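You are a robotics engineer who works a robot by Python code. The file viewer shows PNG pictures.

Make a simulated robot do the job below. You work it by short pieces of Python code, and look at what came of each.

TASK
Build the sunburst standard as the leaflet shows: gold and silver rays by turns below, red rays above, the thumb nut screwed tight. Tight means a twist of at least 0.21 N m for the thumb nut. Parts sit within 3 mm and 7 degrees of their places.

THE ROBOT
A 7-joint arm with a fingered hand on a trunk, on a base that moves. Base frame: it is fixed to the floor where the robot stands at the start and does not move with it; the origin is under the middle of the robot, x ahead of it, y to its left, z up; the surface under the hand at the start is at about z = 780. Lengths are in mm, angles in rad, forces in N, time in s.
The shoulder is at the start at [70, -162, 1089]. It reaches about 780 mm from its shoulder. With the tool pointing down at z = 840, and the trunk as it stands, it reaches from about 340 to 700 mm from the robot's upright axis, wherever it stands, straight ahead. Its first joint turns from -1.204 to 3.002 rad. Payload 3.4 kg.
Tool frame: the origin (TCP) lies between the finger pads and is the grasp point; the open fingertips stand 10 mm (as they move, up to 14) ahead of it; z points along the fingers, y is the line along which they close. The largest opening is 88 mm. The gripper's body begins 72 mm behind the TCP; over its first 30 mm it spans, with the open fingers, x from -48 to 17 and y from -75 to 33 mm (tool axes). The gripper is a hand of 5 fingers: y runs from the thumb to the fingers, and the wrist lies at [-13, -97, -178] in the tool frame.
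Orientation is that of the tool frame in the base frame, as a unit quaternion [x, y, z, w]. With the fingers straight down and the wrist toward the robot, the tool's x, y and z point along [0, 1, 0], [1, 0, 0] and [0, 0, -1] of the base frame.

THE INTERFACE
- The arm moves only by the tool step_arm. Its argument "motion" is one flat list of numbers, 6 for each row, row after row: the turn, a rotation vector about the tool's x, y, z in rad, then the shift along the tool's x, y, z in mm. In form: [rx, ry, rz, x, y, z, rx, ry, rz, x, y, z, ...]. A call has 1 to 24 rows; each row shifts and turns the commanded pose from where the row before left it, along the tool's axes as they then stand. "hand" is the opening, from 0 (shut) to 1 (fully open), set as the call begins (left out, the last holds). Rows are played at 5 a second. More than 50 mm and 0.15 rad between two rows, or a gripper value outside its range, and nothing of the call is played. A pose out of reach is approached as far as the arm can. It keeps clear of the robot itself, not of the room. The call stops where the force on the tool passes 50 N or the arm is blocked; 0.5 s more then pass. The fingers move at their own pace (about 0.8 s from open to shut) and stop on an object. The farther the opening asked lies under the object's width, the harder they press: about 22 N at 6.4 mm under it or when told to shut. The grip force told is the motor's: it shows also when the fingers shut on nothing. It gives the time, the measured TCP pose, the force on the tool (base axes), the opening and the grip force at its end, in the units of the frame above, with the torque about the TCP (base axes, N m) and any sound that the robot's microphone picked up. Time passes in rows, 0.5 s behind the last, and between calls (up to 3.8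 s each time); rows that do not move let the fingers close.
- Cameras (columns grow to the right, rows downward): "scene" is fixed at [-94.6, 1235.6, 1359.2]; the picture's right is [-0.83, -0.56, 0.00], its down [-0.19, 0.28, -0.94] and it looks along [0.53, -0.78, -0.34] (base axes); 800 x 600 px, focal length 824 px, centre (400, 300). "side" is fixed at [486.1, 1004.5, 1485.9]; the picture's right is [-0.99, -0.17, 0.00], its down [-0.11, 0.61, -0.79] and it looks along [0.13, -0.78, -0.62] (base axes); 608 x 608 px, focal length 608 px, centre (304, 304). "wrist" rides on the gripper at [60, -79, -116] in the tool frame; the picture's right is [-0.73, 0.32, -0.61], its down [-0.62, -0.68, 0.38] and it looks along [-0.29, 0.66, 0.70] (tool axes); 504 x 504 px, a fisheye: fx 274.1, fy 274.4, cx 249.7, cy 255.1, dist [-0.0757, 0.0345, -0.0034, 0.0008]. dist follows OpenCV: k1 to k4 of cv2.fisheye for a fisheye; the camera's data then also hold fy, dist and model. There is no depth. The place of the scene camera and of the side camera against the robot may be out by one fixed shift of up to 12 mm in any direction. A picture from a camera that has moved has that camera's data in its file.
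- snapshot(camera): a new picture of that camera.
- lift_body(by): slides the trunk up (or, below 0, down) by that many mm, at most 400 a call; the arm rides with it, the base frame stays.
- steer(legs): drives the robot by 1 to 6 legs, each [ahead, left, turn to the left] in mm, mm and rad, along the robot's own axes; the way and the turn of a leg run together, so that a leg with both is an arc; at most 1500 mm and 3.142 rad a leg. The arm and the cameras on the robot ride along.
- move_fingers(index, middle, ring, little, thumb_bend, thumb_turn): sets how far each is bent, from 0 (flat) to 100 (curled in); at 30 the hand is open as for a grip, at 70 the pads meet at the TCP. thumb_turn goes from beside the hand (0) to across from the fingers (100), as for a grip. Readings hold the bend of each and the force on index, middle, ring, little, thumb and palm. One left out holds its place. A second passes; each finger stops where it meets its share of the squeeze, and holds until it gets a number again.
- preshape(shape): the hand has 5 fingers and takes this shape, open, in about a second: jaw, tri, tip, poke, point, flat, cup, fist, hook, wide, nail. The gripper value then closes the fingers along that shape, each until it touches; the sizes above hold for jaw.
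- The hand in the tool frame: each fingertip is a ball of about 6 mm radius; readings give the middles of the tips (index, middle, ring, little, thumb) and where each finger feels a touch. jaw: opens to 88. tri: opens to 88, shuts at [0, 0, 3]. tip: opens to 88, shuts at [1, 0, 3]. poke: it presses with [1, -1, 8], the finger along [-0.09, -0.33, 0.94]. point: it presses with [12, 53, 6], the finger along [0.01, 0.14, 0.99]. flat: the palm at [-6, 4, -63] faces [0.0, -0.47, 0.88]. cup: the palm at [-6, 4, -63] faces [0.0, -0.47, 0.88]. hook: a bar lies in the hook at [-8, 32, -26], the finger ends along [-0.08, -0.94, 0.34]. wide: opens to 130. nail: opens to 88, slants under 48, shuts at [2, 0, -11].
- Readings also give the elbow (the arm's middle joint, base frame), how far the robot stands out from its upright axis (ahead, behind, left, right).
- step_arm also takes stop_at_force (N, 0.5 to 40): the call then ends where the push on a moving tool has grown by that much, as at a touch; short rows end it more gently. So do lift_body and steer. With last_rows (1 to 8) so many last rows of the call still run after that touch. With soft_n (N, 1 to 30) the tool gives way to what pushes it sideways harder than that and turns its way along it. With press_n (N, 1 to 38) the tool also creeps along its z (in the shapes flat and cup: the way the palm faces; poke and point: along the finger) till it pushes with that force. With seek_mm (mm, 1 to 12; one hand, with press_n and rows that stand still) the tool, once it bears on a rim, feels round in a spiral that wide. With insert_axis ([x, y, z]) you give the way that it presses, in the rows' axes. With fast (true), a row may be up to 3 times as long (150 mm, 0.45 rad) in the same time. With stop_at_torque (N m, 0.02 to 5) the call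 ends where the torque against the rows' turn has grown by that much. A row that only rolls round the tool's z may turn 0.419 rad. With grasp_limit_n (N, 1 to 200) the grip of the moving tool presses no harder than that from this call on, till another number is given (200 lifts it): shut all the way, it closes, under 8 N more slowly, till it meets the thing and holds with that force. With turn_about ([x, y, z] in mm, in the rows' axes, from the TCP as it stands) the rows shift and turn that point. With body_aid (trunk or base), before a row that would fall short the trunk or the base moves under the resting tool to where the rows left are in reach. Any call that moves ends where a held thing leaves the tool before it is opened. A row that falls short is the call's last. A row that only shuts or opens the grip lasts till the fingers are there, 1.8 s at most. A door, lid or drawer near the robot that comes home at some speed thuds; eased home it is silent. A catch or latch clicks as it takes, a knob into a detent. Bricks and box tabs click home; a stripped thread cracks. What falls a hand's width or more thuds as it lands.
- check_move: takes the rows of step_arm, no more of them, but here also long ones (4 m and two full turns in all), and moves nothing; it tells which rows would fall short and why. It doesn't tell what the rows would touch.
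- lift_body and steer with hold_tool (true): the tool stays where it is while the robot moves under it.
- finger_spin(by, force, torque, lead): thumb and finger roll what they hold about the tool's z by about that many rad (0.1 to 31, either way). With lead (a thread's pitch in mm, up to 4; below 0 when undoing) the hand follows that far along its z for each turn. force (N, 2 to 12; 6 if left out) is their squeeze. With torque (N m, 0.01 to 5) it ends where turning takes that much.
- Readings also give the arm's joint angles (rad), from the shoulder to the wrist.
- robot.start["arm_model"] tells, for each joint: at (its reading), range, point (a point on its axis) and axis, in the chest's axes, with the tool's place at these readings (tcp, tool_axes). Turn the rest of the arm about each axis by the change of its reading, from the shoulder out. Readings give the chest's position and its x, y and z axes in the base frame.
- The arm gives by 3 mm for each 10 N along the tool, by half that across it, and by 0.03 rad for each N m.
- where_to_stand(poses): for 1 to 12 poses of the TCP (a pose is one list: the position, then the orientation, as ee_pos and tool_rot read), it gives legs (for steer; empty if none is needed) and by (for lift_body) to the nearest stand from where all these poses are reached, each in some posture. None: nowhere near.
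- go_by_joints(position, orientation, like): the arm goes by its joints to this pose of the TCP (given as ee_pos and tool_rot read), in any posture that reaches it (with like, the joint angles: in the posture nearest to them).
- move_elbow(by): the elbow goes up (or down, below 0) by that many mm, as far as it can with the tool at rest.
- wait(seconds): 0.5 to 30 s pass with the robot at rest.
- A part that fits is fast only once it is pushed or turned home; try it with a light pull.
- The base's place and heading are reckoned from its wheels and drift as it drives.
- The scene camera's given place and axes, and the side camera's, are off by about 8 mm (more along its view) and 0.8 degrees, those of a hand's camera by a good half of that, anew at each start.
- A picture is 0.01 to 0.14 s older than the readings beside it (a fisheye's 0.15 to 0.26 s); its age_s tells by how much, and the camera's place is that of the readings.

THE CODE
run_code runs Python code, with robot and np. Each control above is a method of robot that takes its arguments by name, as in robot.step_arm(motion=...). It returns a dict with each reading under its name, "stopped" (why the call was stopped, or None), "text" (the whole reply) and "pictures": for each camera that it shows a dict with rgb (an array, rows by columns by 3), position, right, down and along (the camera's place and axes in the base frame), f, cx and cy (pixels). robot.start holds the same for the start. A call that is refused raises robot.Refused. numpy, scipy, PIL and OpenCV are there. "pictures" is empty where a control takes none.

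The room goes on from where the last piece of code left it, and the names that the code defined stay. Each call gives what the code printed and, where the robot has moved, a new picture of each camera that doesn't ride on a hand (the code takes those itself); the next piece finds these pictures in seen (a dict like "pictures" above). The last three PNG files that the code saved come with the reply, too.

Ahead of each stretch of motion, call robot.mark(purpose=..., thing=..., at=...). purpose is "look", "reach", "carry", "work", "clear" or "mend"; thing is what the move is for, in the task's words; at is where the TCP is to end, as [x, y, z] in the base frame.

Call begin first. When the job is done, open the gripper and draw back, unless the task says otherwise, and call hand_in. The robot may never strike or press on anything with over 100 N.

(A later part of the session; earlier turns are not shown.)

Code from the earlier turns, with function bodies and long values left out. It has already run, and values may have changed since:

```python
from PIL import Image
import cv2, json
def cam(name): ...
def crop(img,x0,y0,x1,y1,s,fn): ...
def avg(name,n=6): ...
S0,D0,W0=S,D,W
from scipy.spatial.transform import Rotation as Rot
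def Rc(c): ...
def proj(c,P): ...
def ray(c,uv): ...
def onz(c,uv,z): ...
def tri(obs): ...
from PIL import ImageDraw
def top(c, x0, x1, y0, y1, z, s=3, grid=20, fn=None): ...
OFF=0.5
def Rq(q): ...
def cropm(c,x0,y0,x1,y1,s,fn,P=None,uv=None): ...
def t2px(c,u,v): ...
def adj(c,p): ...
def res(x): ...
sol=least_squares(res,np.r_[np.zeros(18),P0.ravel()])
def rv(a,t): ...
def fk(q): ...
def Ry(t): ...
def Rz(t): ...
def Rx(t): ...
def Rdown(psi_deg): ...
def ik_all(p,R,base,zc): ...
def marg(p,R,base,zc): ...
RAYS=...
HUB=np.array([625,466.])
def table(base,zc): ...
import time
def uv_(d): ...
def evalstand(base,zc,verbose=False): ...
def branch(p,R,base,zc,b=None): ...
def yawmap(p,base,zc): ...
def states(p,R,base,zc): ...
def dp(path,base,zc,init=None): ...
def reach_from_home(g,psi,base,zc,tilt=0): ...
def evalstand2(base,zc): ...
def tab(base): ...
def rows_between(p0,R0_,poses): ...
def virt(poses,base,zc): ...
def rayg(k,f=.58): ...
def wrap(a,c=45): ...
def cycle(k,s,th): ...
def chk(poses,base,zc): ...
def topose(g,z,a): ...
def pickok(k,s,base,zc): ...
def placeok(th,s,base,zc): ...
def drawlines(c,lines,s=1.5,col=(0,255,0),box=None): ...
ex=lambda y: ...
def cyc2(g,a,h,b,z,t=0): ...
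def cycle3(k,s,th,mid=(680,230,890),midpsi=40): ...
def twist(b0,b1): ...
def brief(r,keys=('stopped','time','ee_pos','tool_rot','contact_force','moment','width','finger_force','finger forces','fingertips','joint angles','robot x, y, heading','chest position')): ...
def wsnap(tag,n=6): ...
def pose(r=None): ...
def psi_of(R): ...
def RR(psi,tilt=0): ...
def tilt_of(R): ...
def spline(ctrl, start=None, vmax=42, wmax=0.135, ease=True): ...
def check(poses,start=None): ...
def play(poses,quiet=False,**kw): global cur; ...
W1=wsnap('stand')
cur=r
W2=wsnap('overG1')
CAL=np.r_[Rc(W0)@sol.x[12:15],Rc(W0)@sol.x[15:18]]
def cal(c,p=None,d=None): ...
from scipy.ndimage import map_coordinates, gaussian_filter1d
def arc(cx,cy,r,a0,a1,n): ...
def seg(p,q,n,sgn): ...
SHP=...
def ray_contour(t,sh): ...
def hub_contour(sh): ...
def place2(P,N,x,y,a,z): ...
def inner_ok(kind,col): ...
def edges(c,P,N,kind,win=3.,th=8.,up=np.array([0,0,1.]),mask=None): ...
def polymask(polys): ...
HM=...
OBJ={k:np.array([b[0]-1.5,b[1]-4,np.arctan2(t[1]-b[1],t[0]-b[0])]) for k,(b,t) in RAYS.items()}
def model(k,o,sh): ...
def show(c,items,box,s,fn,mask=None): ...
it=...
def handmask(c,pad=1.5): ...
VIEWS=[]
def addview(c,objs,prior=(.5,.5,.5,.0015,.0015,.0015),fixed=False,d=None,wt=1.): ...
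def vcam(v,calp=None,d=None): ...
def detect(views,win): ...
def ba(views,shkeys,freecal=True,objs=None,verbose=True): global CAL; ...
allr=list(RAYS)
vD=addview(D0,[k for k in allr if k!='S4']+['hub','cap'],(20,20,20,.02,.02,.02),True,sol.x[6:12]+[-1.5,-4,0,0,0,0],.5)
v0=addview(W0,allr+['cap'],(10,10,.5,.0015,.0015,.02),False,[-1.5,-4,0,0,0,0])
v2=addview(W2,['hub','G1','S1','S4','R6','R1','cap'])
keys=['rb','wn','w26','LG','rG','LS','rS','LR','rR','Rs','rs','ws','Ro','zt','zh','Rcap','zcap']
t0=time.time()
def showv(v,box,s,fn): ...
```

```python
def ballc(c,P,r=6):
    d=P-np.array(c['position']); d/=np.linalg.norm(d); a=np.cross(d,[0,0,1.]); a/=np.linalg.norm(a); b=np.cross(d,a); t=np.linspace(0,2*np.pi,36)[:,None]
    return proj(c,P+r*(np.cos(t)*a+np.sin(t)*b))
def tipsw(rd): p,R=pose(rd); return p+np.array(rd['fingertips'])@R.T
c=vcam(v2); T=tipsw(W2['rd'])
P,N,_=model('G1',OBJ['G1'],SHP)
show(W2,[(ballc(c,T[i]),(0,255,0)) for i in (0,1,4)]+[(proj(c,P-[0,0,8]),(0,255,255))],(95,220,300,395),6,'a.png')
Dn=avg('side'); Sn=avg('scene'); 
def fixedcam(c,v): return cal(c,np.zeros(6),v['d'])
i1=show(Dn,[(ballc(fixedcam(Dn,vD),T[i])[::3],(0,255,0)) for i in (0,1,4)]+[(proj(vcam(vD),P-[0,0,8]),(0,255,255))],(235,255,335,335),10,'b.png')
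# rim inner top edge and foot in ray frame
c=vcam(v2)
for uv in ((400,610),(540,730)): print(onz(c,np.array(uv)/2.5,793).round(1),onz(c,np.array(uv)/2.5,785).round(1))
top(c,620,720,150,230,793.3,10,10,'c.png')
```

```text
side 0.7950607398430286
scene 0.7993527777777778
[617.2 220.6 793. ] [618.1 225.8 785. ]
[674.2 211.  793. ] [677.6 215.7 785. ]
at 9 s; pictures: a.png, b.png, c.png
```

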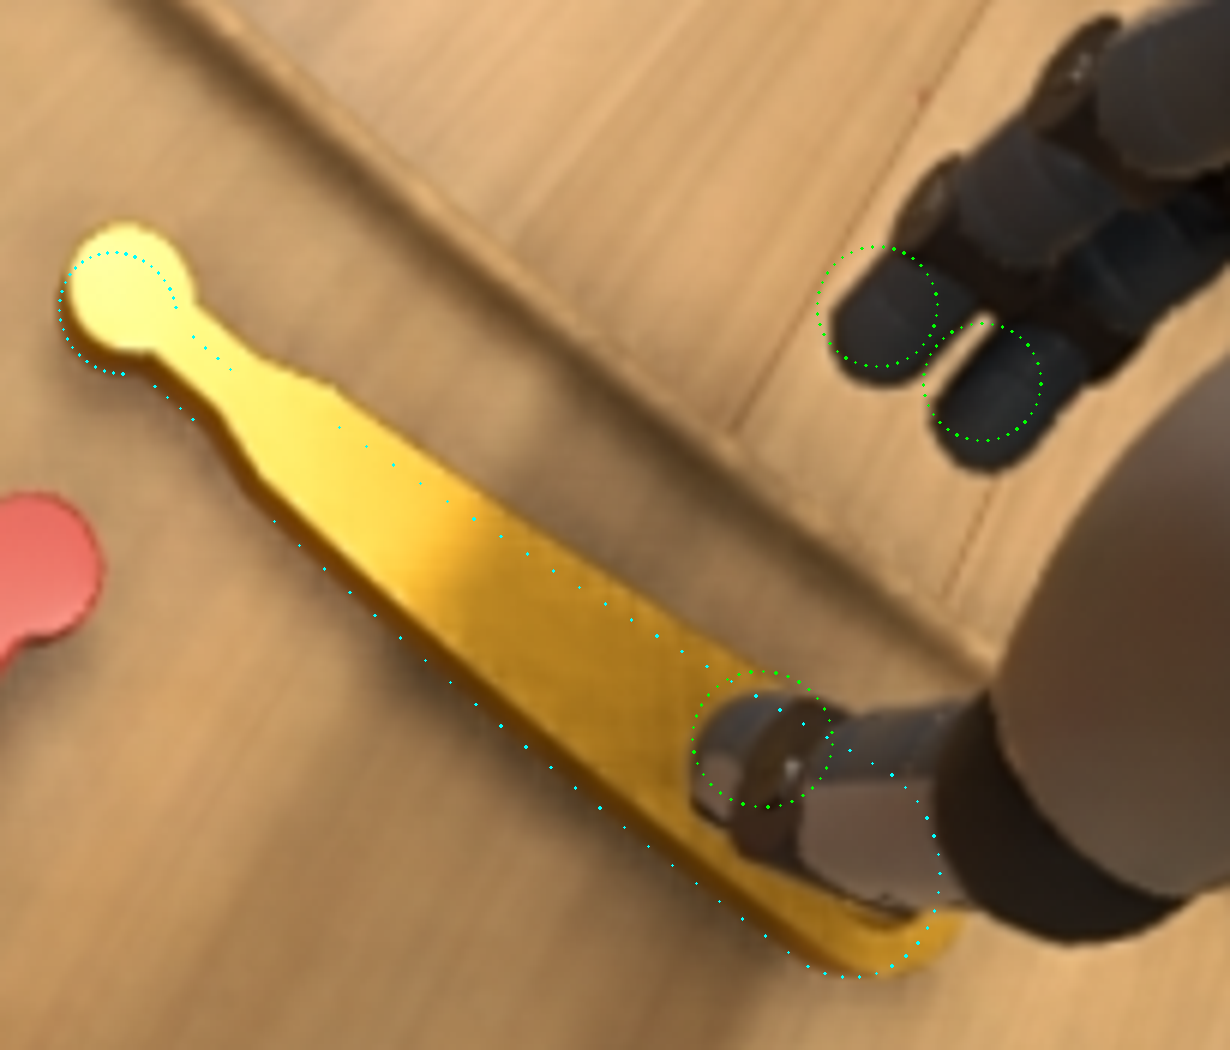

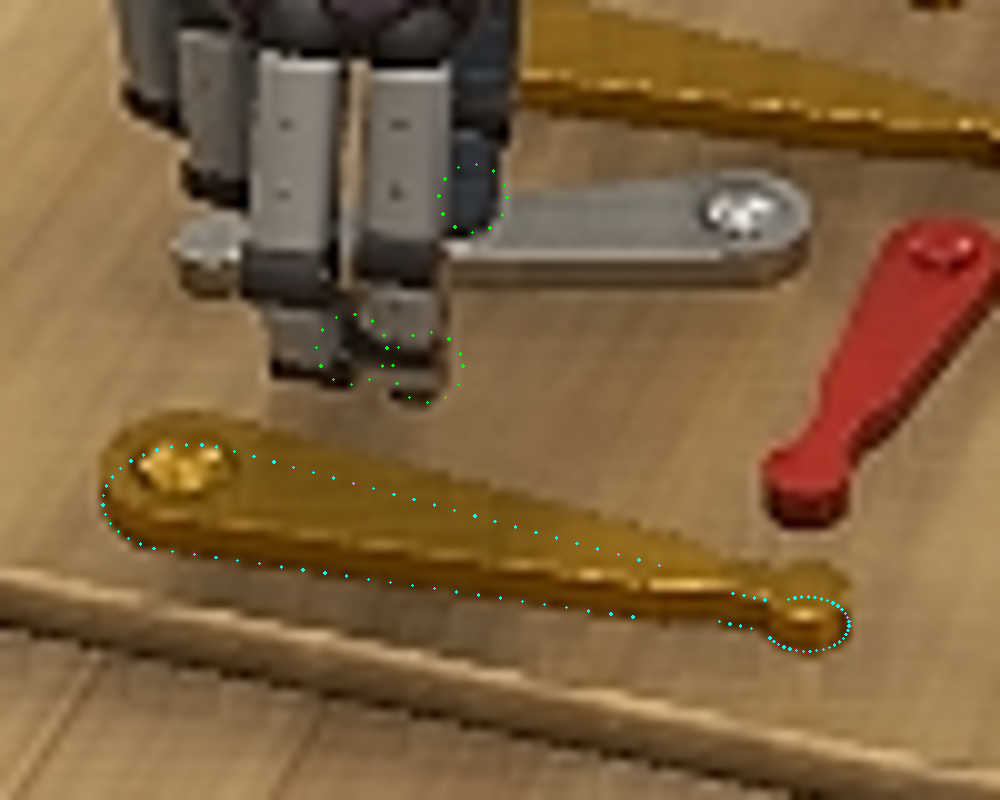

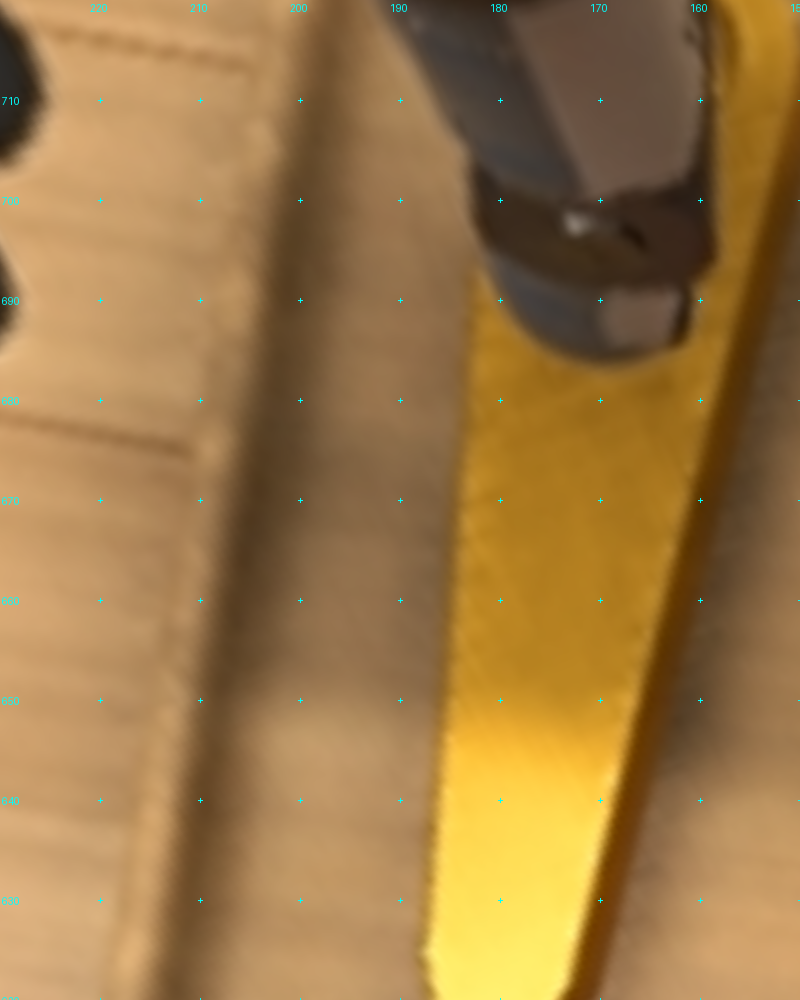

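```python
import inspect
TIPOBS=[(W2,0,(95+883/6,220+330/6)),(W2,1,(95+987/6,220+413/6)),(W0,0,(170+440/5,200+242/5)),(W0,1,(170+517/5,200+310/5)),(W0,2,(170+603/5,200+358/5))]
def tipres(p): return np.concatenate([proj(cal(c,p),tipsw(c['rd'])[i])-np.array(uv) for c,i,uv in TIPOBS])/2.5
def ba(views,shkeys,freecal=True,objs=None,verbose=True,nit=3):
    global CAL
    objs=objs if objs is not None else sorted({k for v in views for k in v['m']})
    x0=np.r_[CAL,[SHP[k] for k in shkeys],np.ravel([OBJ[k] for k in objs]),np.ravel([v['d'] for v in views])]
    a=6+len(shkeys); b=a+3*len(objs); sh0=np.array([SHP[k] for k in shkeys]); cal0=CAL.copy()
    def rv_(x,i):
        v=views[i]; sh=dict(SHP); sh.update(zip(shkeys,x[6:a])); c=vcam(v,x[:6],x[b+6*i:b+6*i+6]); r=[np.zeros(0)]
        for k,(e,n,w) in v['m'].items():
            o=x[a+3*objs.index(k):][:3] if k in objs else OBJ[k]
            key=(k,tuple(o),tuple(x[6:a]))
            if key not in cache: cache[key]=model(k,o,sh)[0]
            m=w>0; r.append(((proj(c,cache[key][m])-e[m])*n[m]).sum(1)*w[m])
        return np.concatenate(r)
    x=x0.copy(); sc=np.r_[[1e-2]*3,[1e-5]*3,[1e-2]*len(shkeys),[1e-2,1e-2,1e-4]*len(objs),([1e-2]*3+[1e-5]*3)*len(views)]
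    pm=np.r_[np.zeros(6) if freecal else cal0,sh0,x0[a:b],np.zeros(6*len(views))]
    ps=np.r_[np.array([4,4,2,.008,.008,.008]) if freecal else [1e-5]*3+[1e-8]*3,[5.]*len(shkeys),[20,20,.3]*len(objs),np.ravel([v['prior'] for v in views])]
    for it in range(nit):
        H=np.diag(1/ps**2); g=(x-pm)/ps**2; stats=[]; cache={}
        if freecal:
            r=tipres(x[:6]); J=np.array([(tipres(x[:6]+np.eye(6)[j]*sc[j])-r)/sc[j] for j in range(6)]).T; H[:6,:6]+=J.T@J; g[:6]+=J.T@r
        for i,v in enumerate(views):
            r=rv_(x,i)
            if not len(r): stats.append(0); continue
            idx=list(range(0 if freecal else 6,a))+[a+3*objs.index(k)+j for k in v['m'] if k in objs for j in range(3)]+list(range(b+6*i,b+6*i+6))
            J=np.zeros((len(r),len(idx)))
            for j,ii in enumerate(idx):
                xx=x.copy(); xx[ii]+=sc[ii]; J[:,j]=(rv_(xx,i)-r)/sc[ii]
            wt=v['wt']/(1+(r/0.5)**2)/0.8**2
            H[np.ix_(idx,idx)]+=J.T@(J*wt[:,None]); g[idx]+=J.T@(r*wt); stats.append(np.median(np.abs(r)))
        x=x-np.linalg.solve(H,g)
    CAL=x[:6].copy(); SHP.update(zip(shkeys,[float(t) for t in x[6:a]]))
    for j,k in enumerate(objs): OBJ[k]=x[a+3*j:a+3*j+3].copy()
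    for i,v in enumerate(views): v['d']=x[b+6*i:b+6*i+6].copy()
    if verbose:
        sd=np.sqrt(np.diag(np.linalg.inv(H)))
        if freecal: print('CAL',CAL[:3].round(2),(CAL[3:]*1e3).round(1),'sd',sd[:3].round(2),(sd[3:6]*1e3).round(1)); print({k:round(SHP[k],2) for k in shkeys})
        for v,s in list(zip(views,stats))[-8:]: print('  ',v['c'].get('tag'),'med %.2f'%s,v['d'][:3].round(1),(v['d'][3:]*1e3).round(1))
detect(VIEWS,1.5); ba(VIEWS,keys); print(tipres(CAL).round(1)*2.5)
GD={'G':72.,'S':60.,'R':44.}
def grasp_of(k,s,d=None):
    x,y,a=OBJ[k]; d=d or GD[k[0]]; g=np.array([x+d*np.cos(a),y+d*np.sin(a)]); return g,wrap(np.degrees(a)+180-85*s)
g,ps_=grasp_of('G1',1); print(OBJ['G1'],g,ps_)
assert np.linalg.norm(g-[668,173])<5
robot.mark(purpose='reach',thing='gold ray',at=[g[0],g[1],795])
r=play(spline([(*g,830,ps_),(*g,801,ps_)],vmax=22))
W3=wsnap('atG1'); Image.fromarray(W3['rgb']).crop((60,130,360,430)).resize((1200,1200),Image.BICUBIC).save('a.png')
```

```text
CAL [ 2.77 -2.03  0.78] [ 4.1 -2.3 -2.3] sd [0.78 0.89 1.5 ] [2.3 2.1 2.7]
{'rb': 7.57, 'wn': 4.14, 'w26': 7.25, 'LG': 118.08, 'rG': 15.58, 'LS': 99.99, 'rS': 13.46, 'LR': 71.7, 'rR': 11.44, 'Rs': 31.02, 'rs': 7.83, 'ws': 4.48, 'Ro': 46.23, 'zt': 793.42, 'zh': 815.32, 'Rcap': 24.77, 'zcap': 793.41}
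   S med 0.19 [14.1  1.6  1.1] [  0.3  16.2 -22.5]
   D med 0.17 [ 9.1  6.7 -7.1] [  8.8   0.8 -24.4]
   start med 0.09 [-5.  -0.1  0.1] [ -0.1  -0.8 -14.7]
   stand med 0.10 [-0.1 -0.1  0.1] [-1.   0.4  0.1]
   overG1 med 0.15 [ 0.1  0.1 -0.2] [0.  0.6 0. ]
[-0.5  -1.25 -0.25 -2.75  0.75  1.   -0.25 -1.   -0.75  1.75]
[597.01625345 185.68673534  -0.16384304] [668.05200988 173.94274509] 85.61248524809642
t 9.8 pos [666.9 173.2 801. ] psi 85.64 err [-1.2 -0.7  0. ] [-0.11  0.23  0.03] F [-0.4, 0.3, 0.1] w 33.7 q [ 1.82  1.62 -2.18  1.64  2.19 -0.92 -1.28] zc 1087.8 stopped: None
at 10 s; pictures: scene, side, a.png
```

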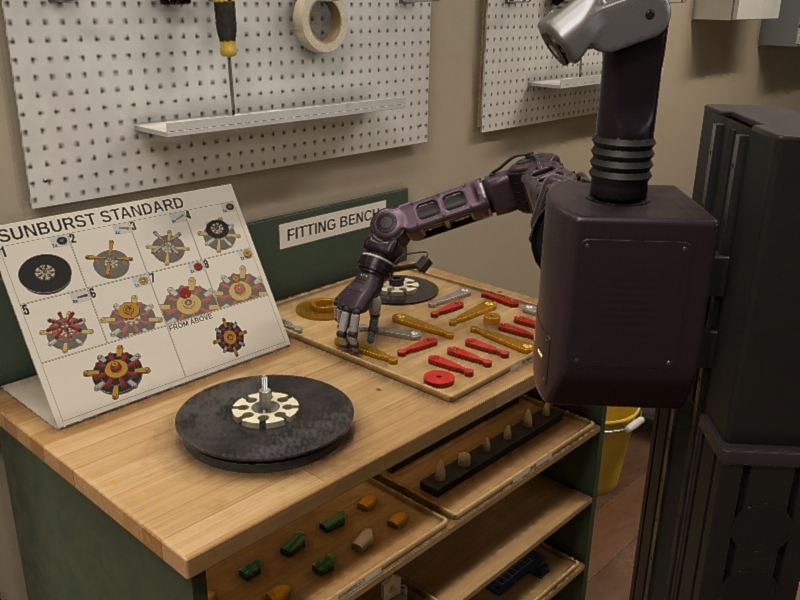

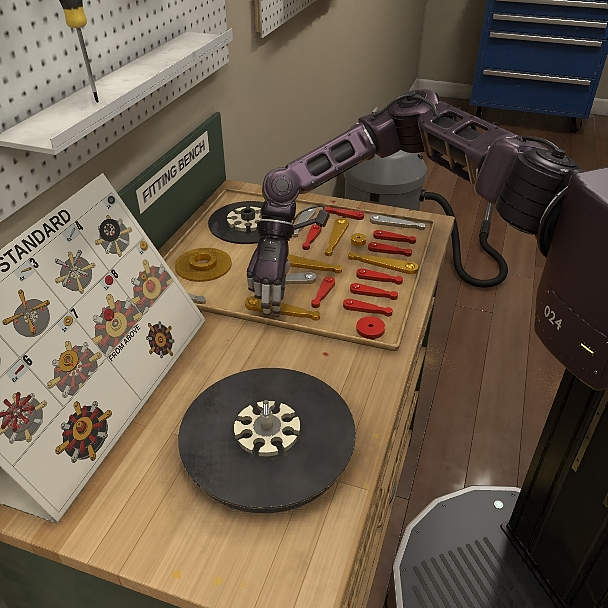

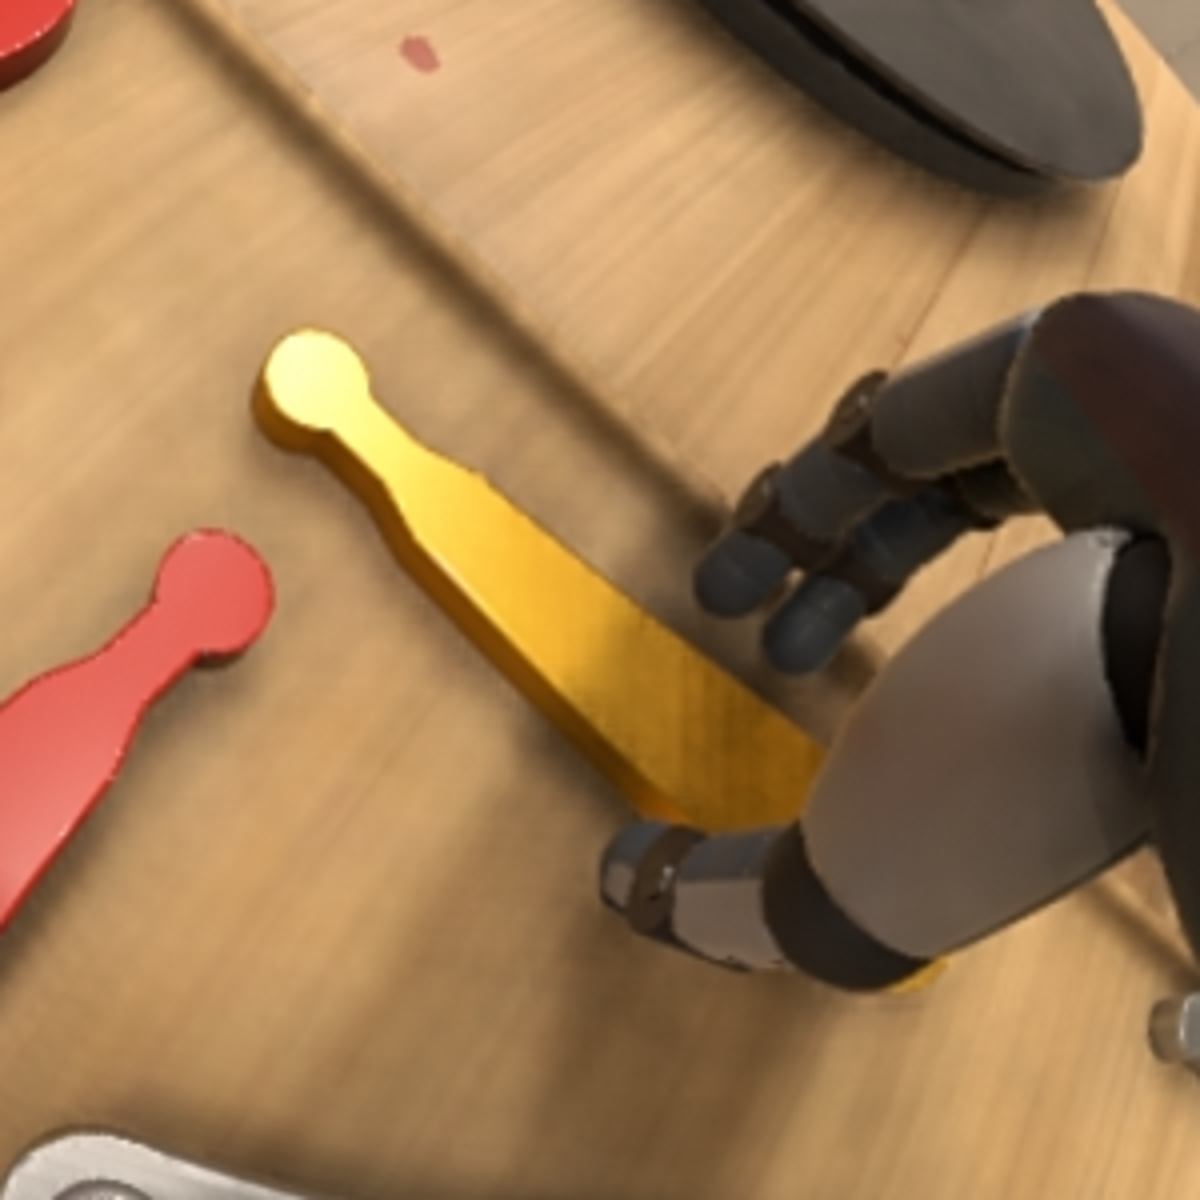

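```python
v3=addview(W3,['hub','G1','S1','S4','R6','cap'])
for win in (3,1.5): detect([v3],win); ba([v3],[],False,objs=[],verbose=False)
detect(VIEWS,1.5); ba(VIEWS,keys)
p,R=pose(); g,ps_=grasp_of('G1',1); print(g,ps_,p,v3['d'])
r=play([(np.array([g[0],g[1],798.]),RR(ps_)),(np.array([g[0],g[1],795.5]),RR(ps_)),(np.array([g[0],g[1],793.]),RR(ps_))],stop_at_force=2.5); brief(r)
```

```text
CAL [ 2.36 -2.23 -0.31] [ 3.8 -1.7 -2. ] sd [0.76 0.89 1.39] [2.2 1.9 2.5]
{'rb': 7.55, 'wn': 4.08, 'w26': 7.2, 'LG': 118.06, 'rG': 15.62, 'LS': 100.05, 'rS': 13.42, 'LR': 71.77, 'rR': 11.35, 'Rs': 31.01, 'rs': 7.79, 'ws': 4.48, 'Ro': 46.25, 'zt': 794.02, 'zh': 815.79, 'Rcap': 24.76, 'zcap': 794.08}
   S med 0.19 [14.   1.7  1. ] [ -0.1  16.3 -22.6]
   D med 0.18 [ 8.2  7.  -7. ] [  8.5   0.7 -24.5]
   start med 0.10 [-5.1  0.   0. ] [ -0.2  -0.5 -14.4]
   stand med 0.10 [-0.1 -0.   0.1] [-0.5  0.6  0.4]
   overG1 med 0.16 [ 0.2  1.3 -0.4] [-0.   1.6  0.6]
   atG1 med 0.15 [-0.1 -1.3  0.3] [ 0.3 -1.2 -0.7]
[666.99273306 174.57409174] 85.63119417292745 [666.9 173.2 801. ] [-0.05786207 -1.25492807  0.27517924  0.00031605 -0.0011985  -0.00074367]
t 11.0 pos [666.7 174.4 797.2] psi 85.64 err [-0.3 -0.2  4.2] [0.   0.11 0.01] F [-0.4, -0.9, 0.5] w 33.8 q [ 1.8   1.61 -2.18  1.64  2.21 -0.9  -1.3 ] zc 1087.8 stopped: stopped in row 3: the force on the tool changed by as much as was asked; the commanded pose now lies on the row's line, as far along as the tool got
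stopped stopped in row 3: the force on the tool changed by as much as was asked; the commanded pose now lies on the row's line, as far along as the tool got; time 11.0; ee_pos [666.7, 174.4, 797.2]; tool_rot [0.038, 0.999, 0.0, -0.001]; contact_force [-0.4, -0.9, 0.5]; moment [0.03, 0.03, -0.02]; width 33.8; finger_force 0.0; finger forces [0.1, 1.2, 0.0, 0.0, 0.0, 0.0]; fingertips [[7.0, 23.0, 3.4], [-6.4, 21.5, 3.1], [-21.9, -5.8, -45.8], [-29.9, -7.2, -51.7], [-0.2, -23.8, 1.7]]; joint angles [1.803, 1.611, -2.183, 1.635, 2.206, -0.901, -1.295]; robot x, y, heading [146.9, 346.0, 0.513]; chest position [146.5, 345.6, 1087.8]; touch [None, [-8.3, 31.6, 3.1], None, None, None]; joints allow a turn about the tool's z of [0.698, -1.047]; stopped in row 3 the force on the tool changed by as much as was asked; the commanded pose now lies on the row's line, as far along as the tool got;
at 11 s; pictures: scene, side
```

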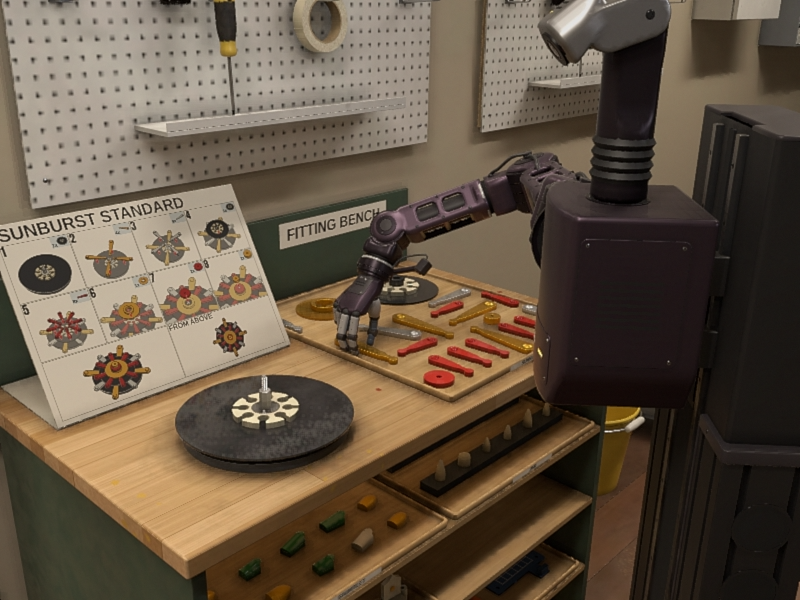

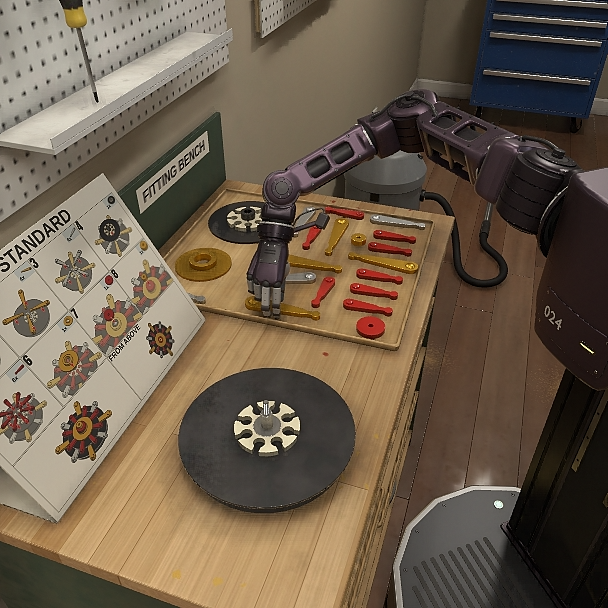

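```python
def still(n=3,**kw):
    global cur
    r=robot.step_arm(motion=[0.]*6*n,**kw); cur=r
    print('t %.1f'%r['time'],r['ee_pos'],'F',r['contact_force'],'M',r['moment'],'w',r['width'],'grip',r['finger_force'],r['finger forces'],'tips',[r['fingertips'][i] for i in (0,1,4)],'touch',r.get('touch'),r['stopped'],{k:r[k] for k in r if k not in robot.start and k not in('touch',"joints allow a turn about the tool's z of")})
    return r
r=still(3,hand=0.31,press_n=2.5)
W4=wsnap('touchG1'); Image.fromarray(W4['rgb']).crop((60,130,360,430)).resize((1200,1200),Image.BICUBIC).save('a.png')
```

```text
t 12.4 [666.8, 174.8, 796.7] F [0.2, -0.4, 2.6] M [-0.02, 0.0, 0.0] w 26.8 grip 0.1 [0.2, 1.0, 0.0, 0.0, 1.6, 0.0] tips [[6.9, 20.3, 4.0], [-6.3, 19.0, 2.8], [0.0, -22.0, 3.4]] touch [None, [-11.9, 18.1, 10.6], None, None, [2.7, -25.0, 10.0]] None {'mean force': [0.03, 0.16, 1.8]}
at 12 s; pictures: scene, side, a.png
```

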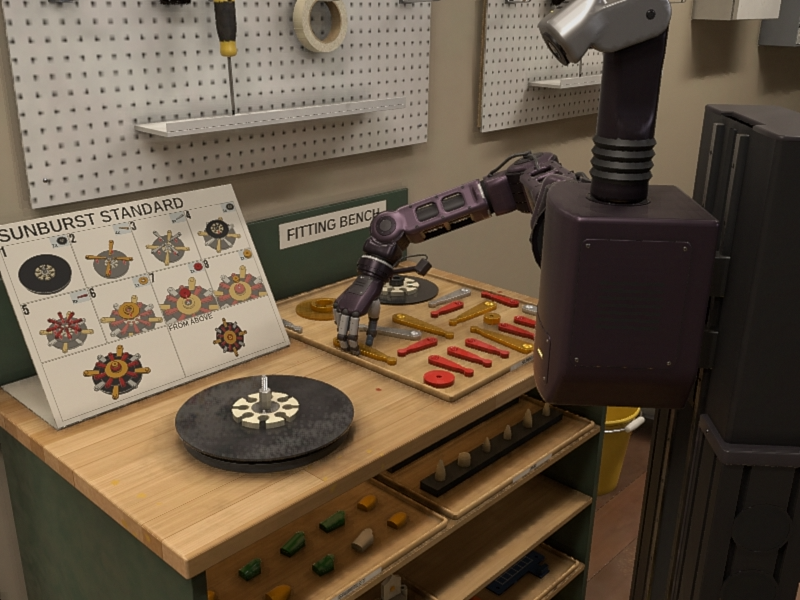

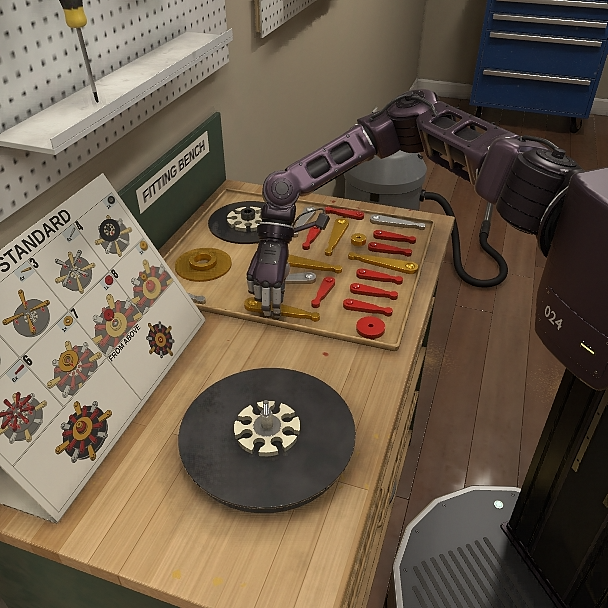

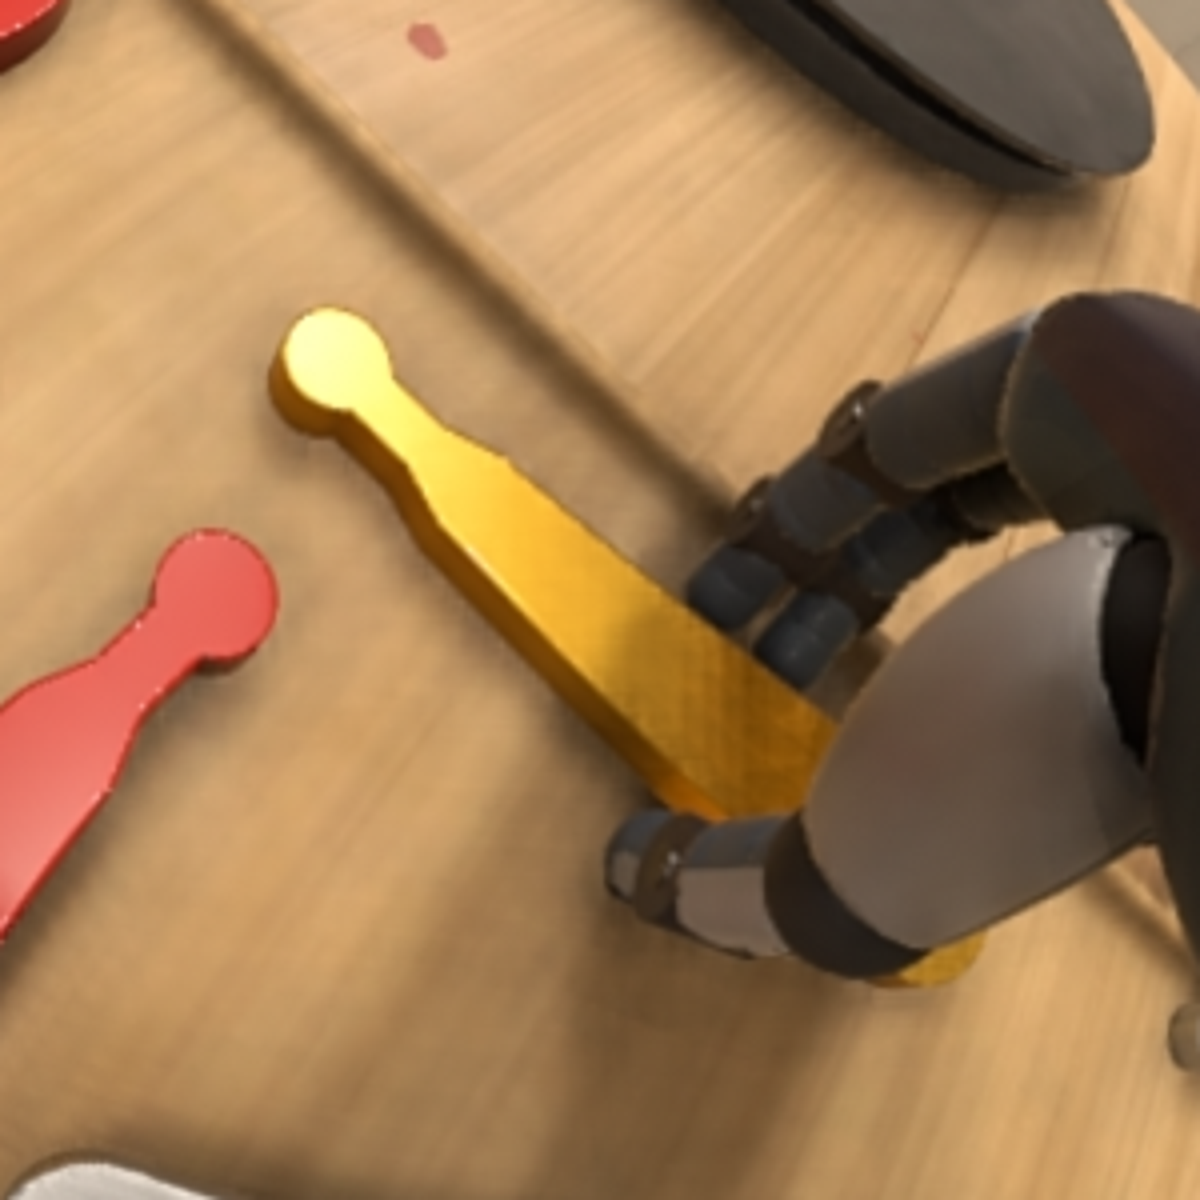

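```python
r=still(4,hand=0,press_n=2.5,grasp_limit_n=10)
W5=wsnap('gripG1'); Image.fromarray(W5['rgb']).crop((60,130,360,430)).resize((1200,1200),Image.BICUBIC).save('a.png')
```

```text
t 13.7 [667.1, 174.4, 796.8] F [1.1, -0.8, 1.4] M [0.02, -0.01, -0.01] w 16.9 grip 9.9 [6.8, 5.0, 0.0, 0.0, 10.3, 0.1] tips [[8.6, 14.0, 4.3], [-7.6, 15.5, 3.0], [-0.8, -15.8, 2.2]] touch [[7.5, 10.7, 5.4], [-7.1, 10.7, 2.6], None, None, [0.3, -11.2, 3.5]] None {'mean force': [0.22, -0.22, 2.49]}
at 14 s; pictures: scene, side, a.png
```

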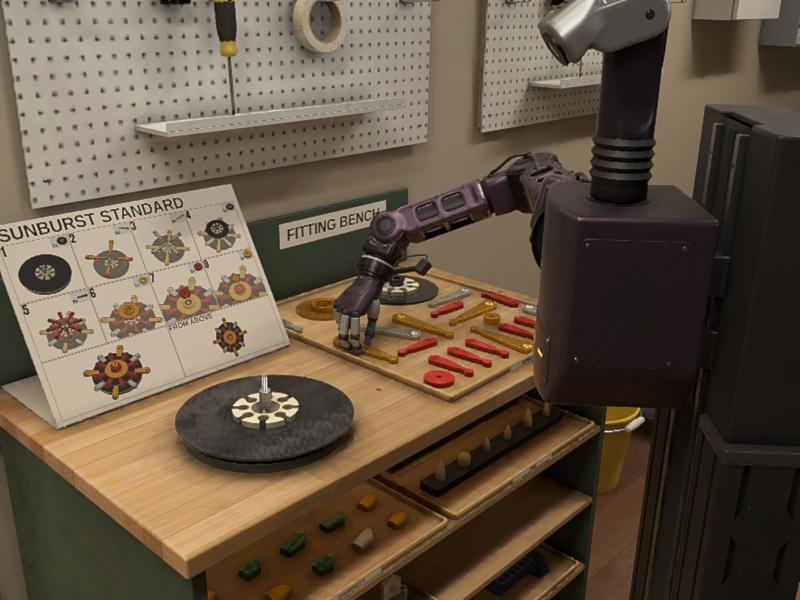

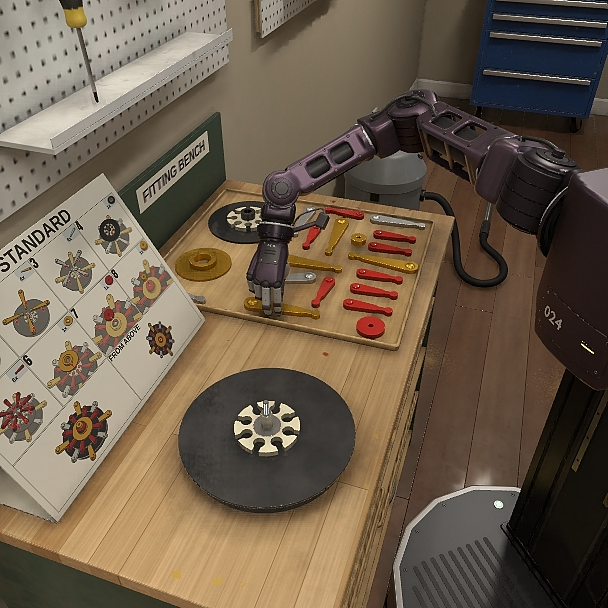

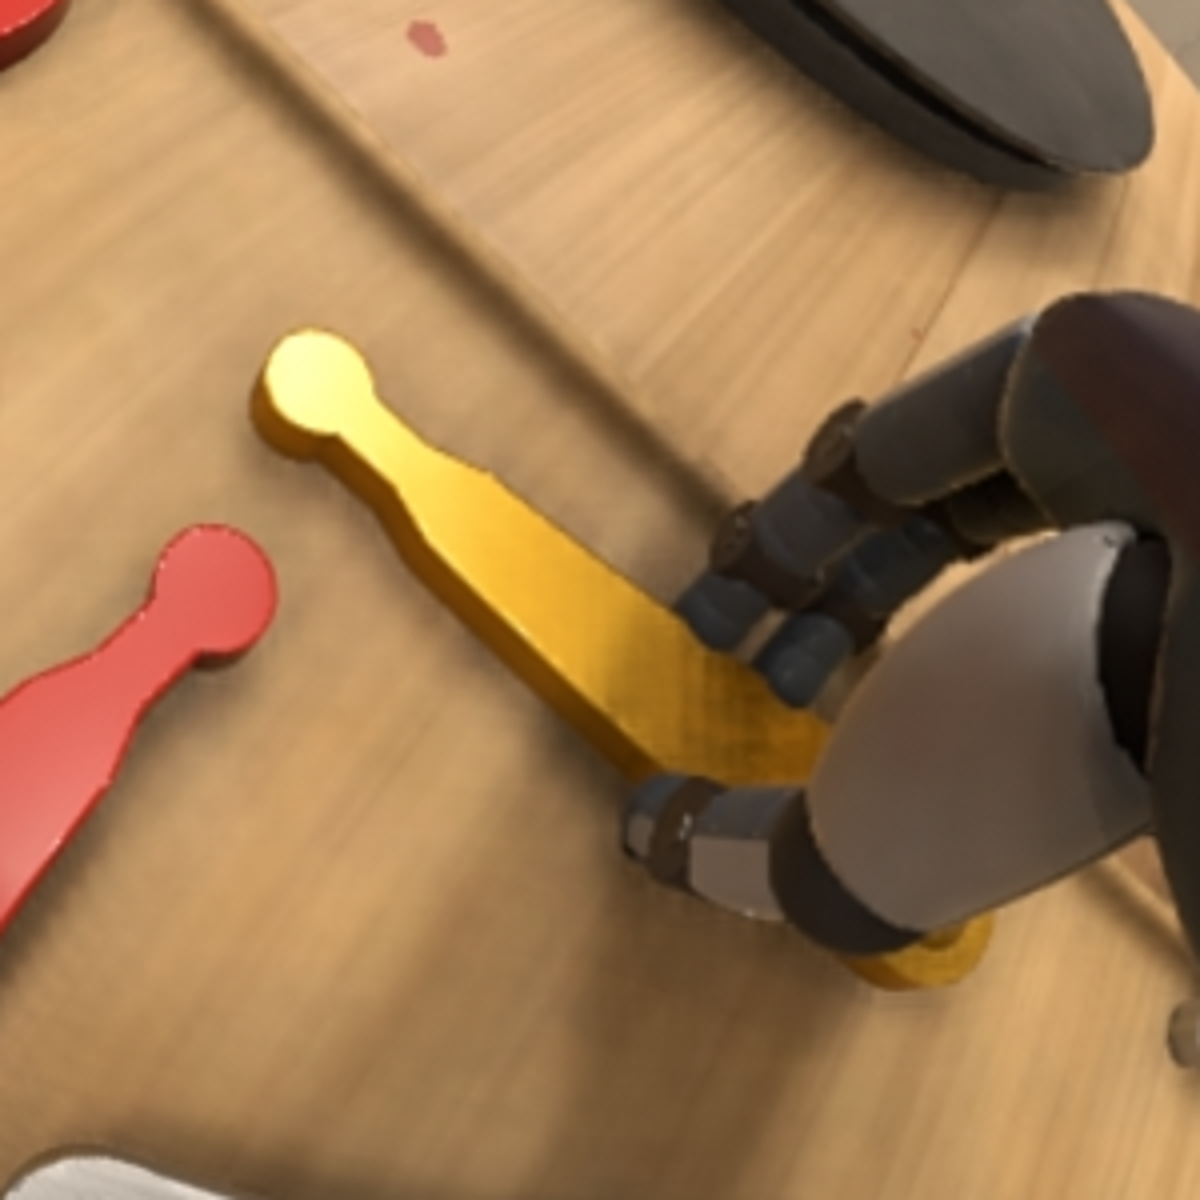

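```python
hg=HUB*0+OBJ['hub'][:2]+103*uv_(-9.2)
robot.mark(purpose='carry',thing='gold ray',at=[hg[0],hg[1],818])
p,R=pose()
r=play([(p+[0,0,z],R) for z in (6,14,26,42)]); brief(r)
W6=wsnap('liftG1'); Image.fromarray(W6['rgb']).crop((60,130,360,430)).resize((1200,1200),Image.BICUBIC).save('a.png')
cropm(avg('scene'),310,280,420,370,10,'b.png')
```

```text
t 15.0 pos [667.  175.2 838.1] psi 85.64 err [-0.1  0.8 -0.7] [-0.12 -0.11  0.  ] F [-0.1, 0.8, -0.9] w 16.8 q [ 1.85  1.66 -2.06  1.68  2.12 -1.04 -1.18] zc 1087.8 stopped: None
stopped None; time 15.0; ee_pos [667.0, 175.2, 838.1]; tool_rot [0.038, 0.999, -0.001, -0.001]; contact_force [-0.1, 0.8, -0.9]; moment [-0.01, 0.0, 0.01]; width 16.8; finger_force 10.2; finger forces [5.2, 5.0, 0.0, 0.1, 10.2, 0.0]; fingertips [[8.6, 14.0, 4.3], [-7.6, 15.5, 3.0], [-21.5, -5.2, -53.6], [-31.4, -6.4, -57.3], [-0.8, -15.8, 2.2]]; joint angles [1.848, 1.66, -2.063, 1.682, 2.124, -1.037, -1.175]; robot x, y, heading [146.9, 346.0, 0.513]; chest position [146.5, 345.7, 1087.8]; touch [[6.9, 10.0, 3.6], [-6.5, 10.7, 2.8], None, None, [-0.1, -11.5, 2.7]]; joints allow a turn about the tool's z of [1.745, -0.698]; 
scene 0.7975041666666667
at 15 s; pictures: scene, side, a.png, b.png
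```

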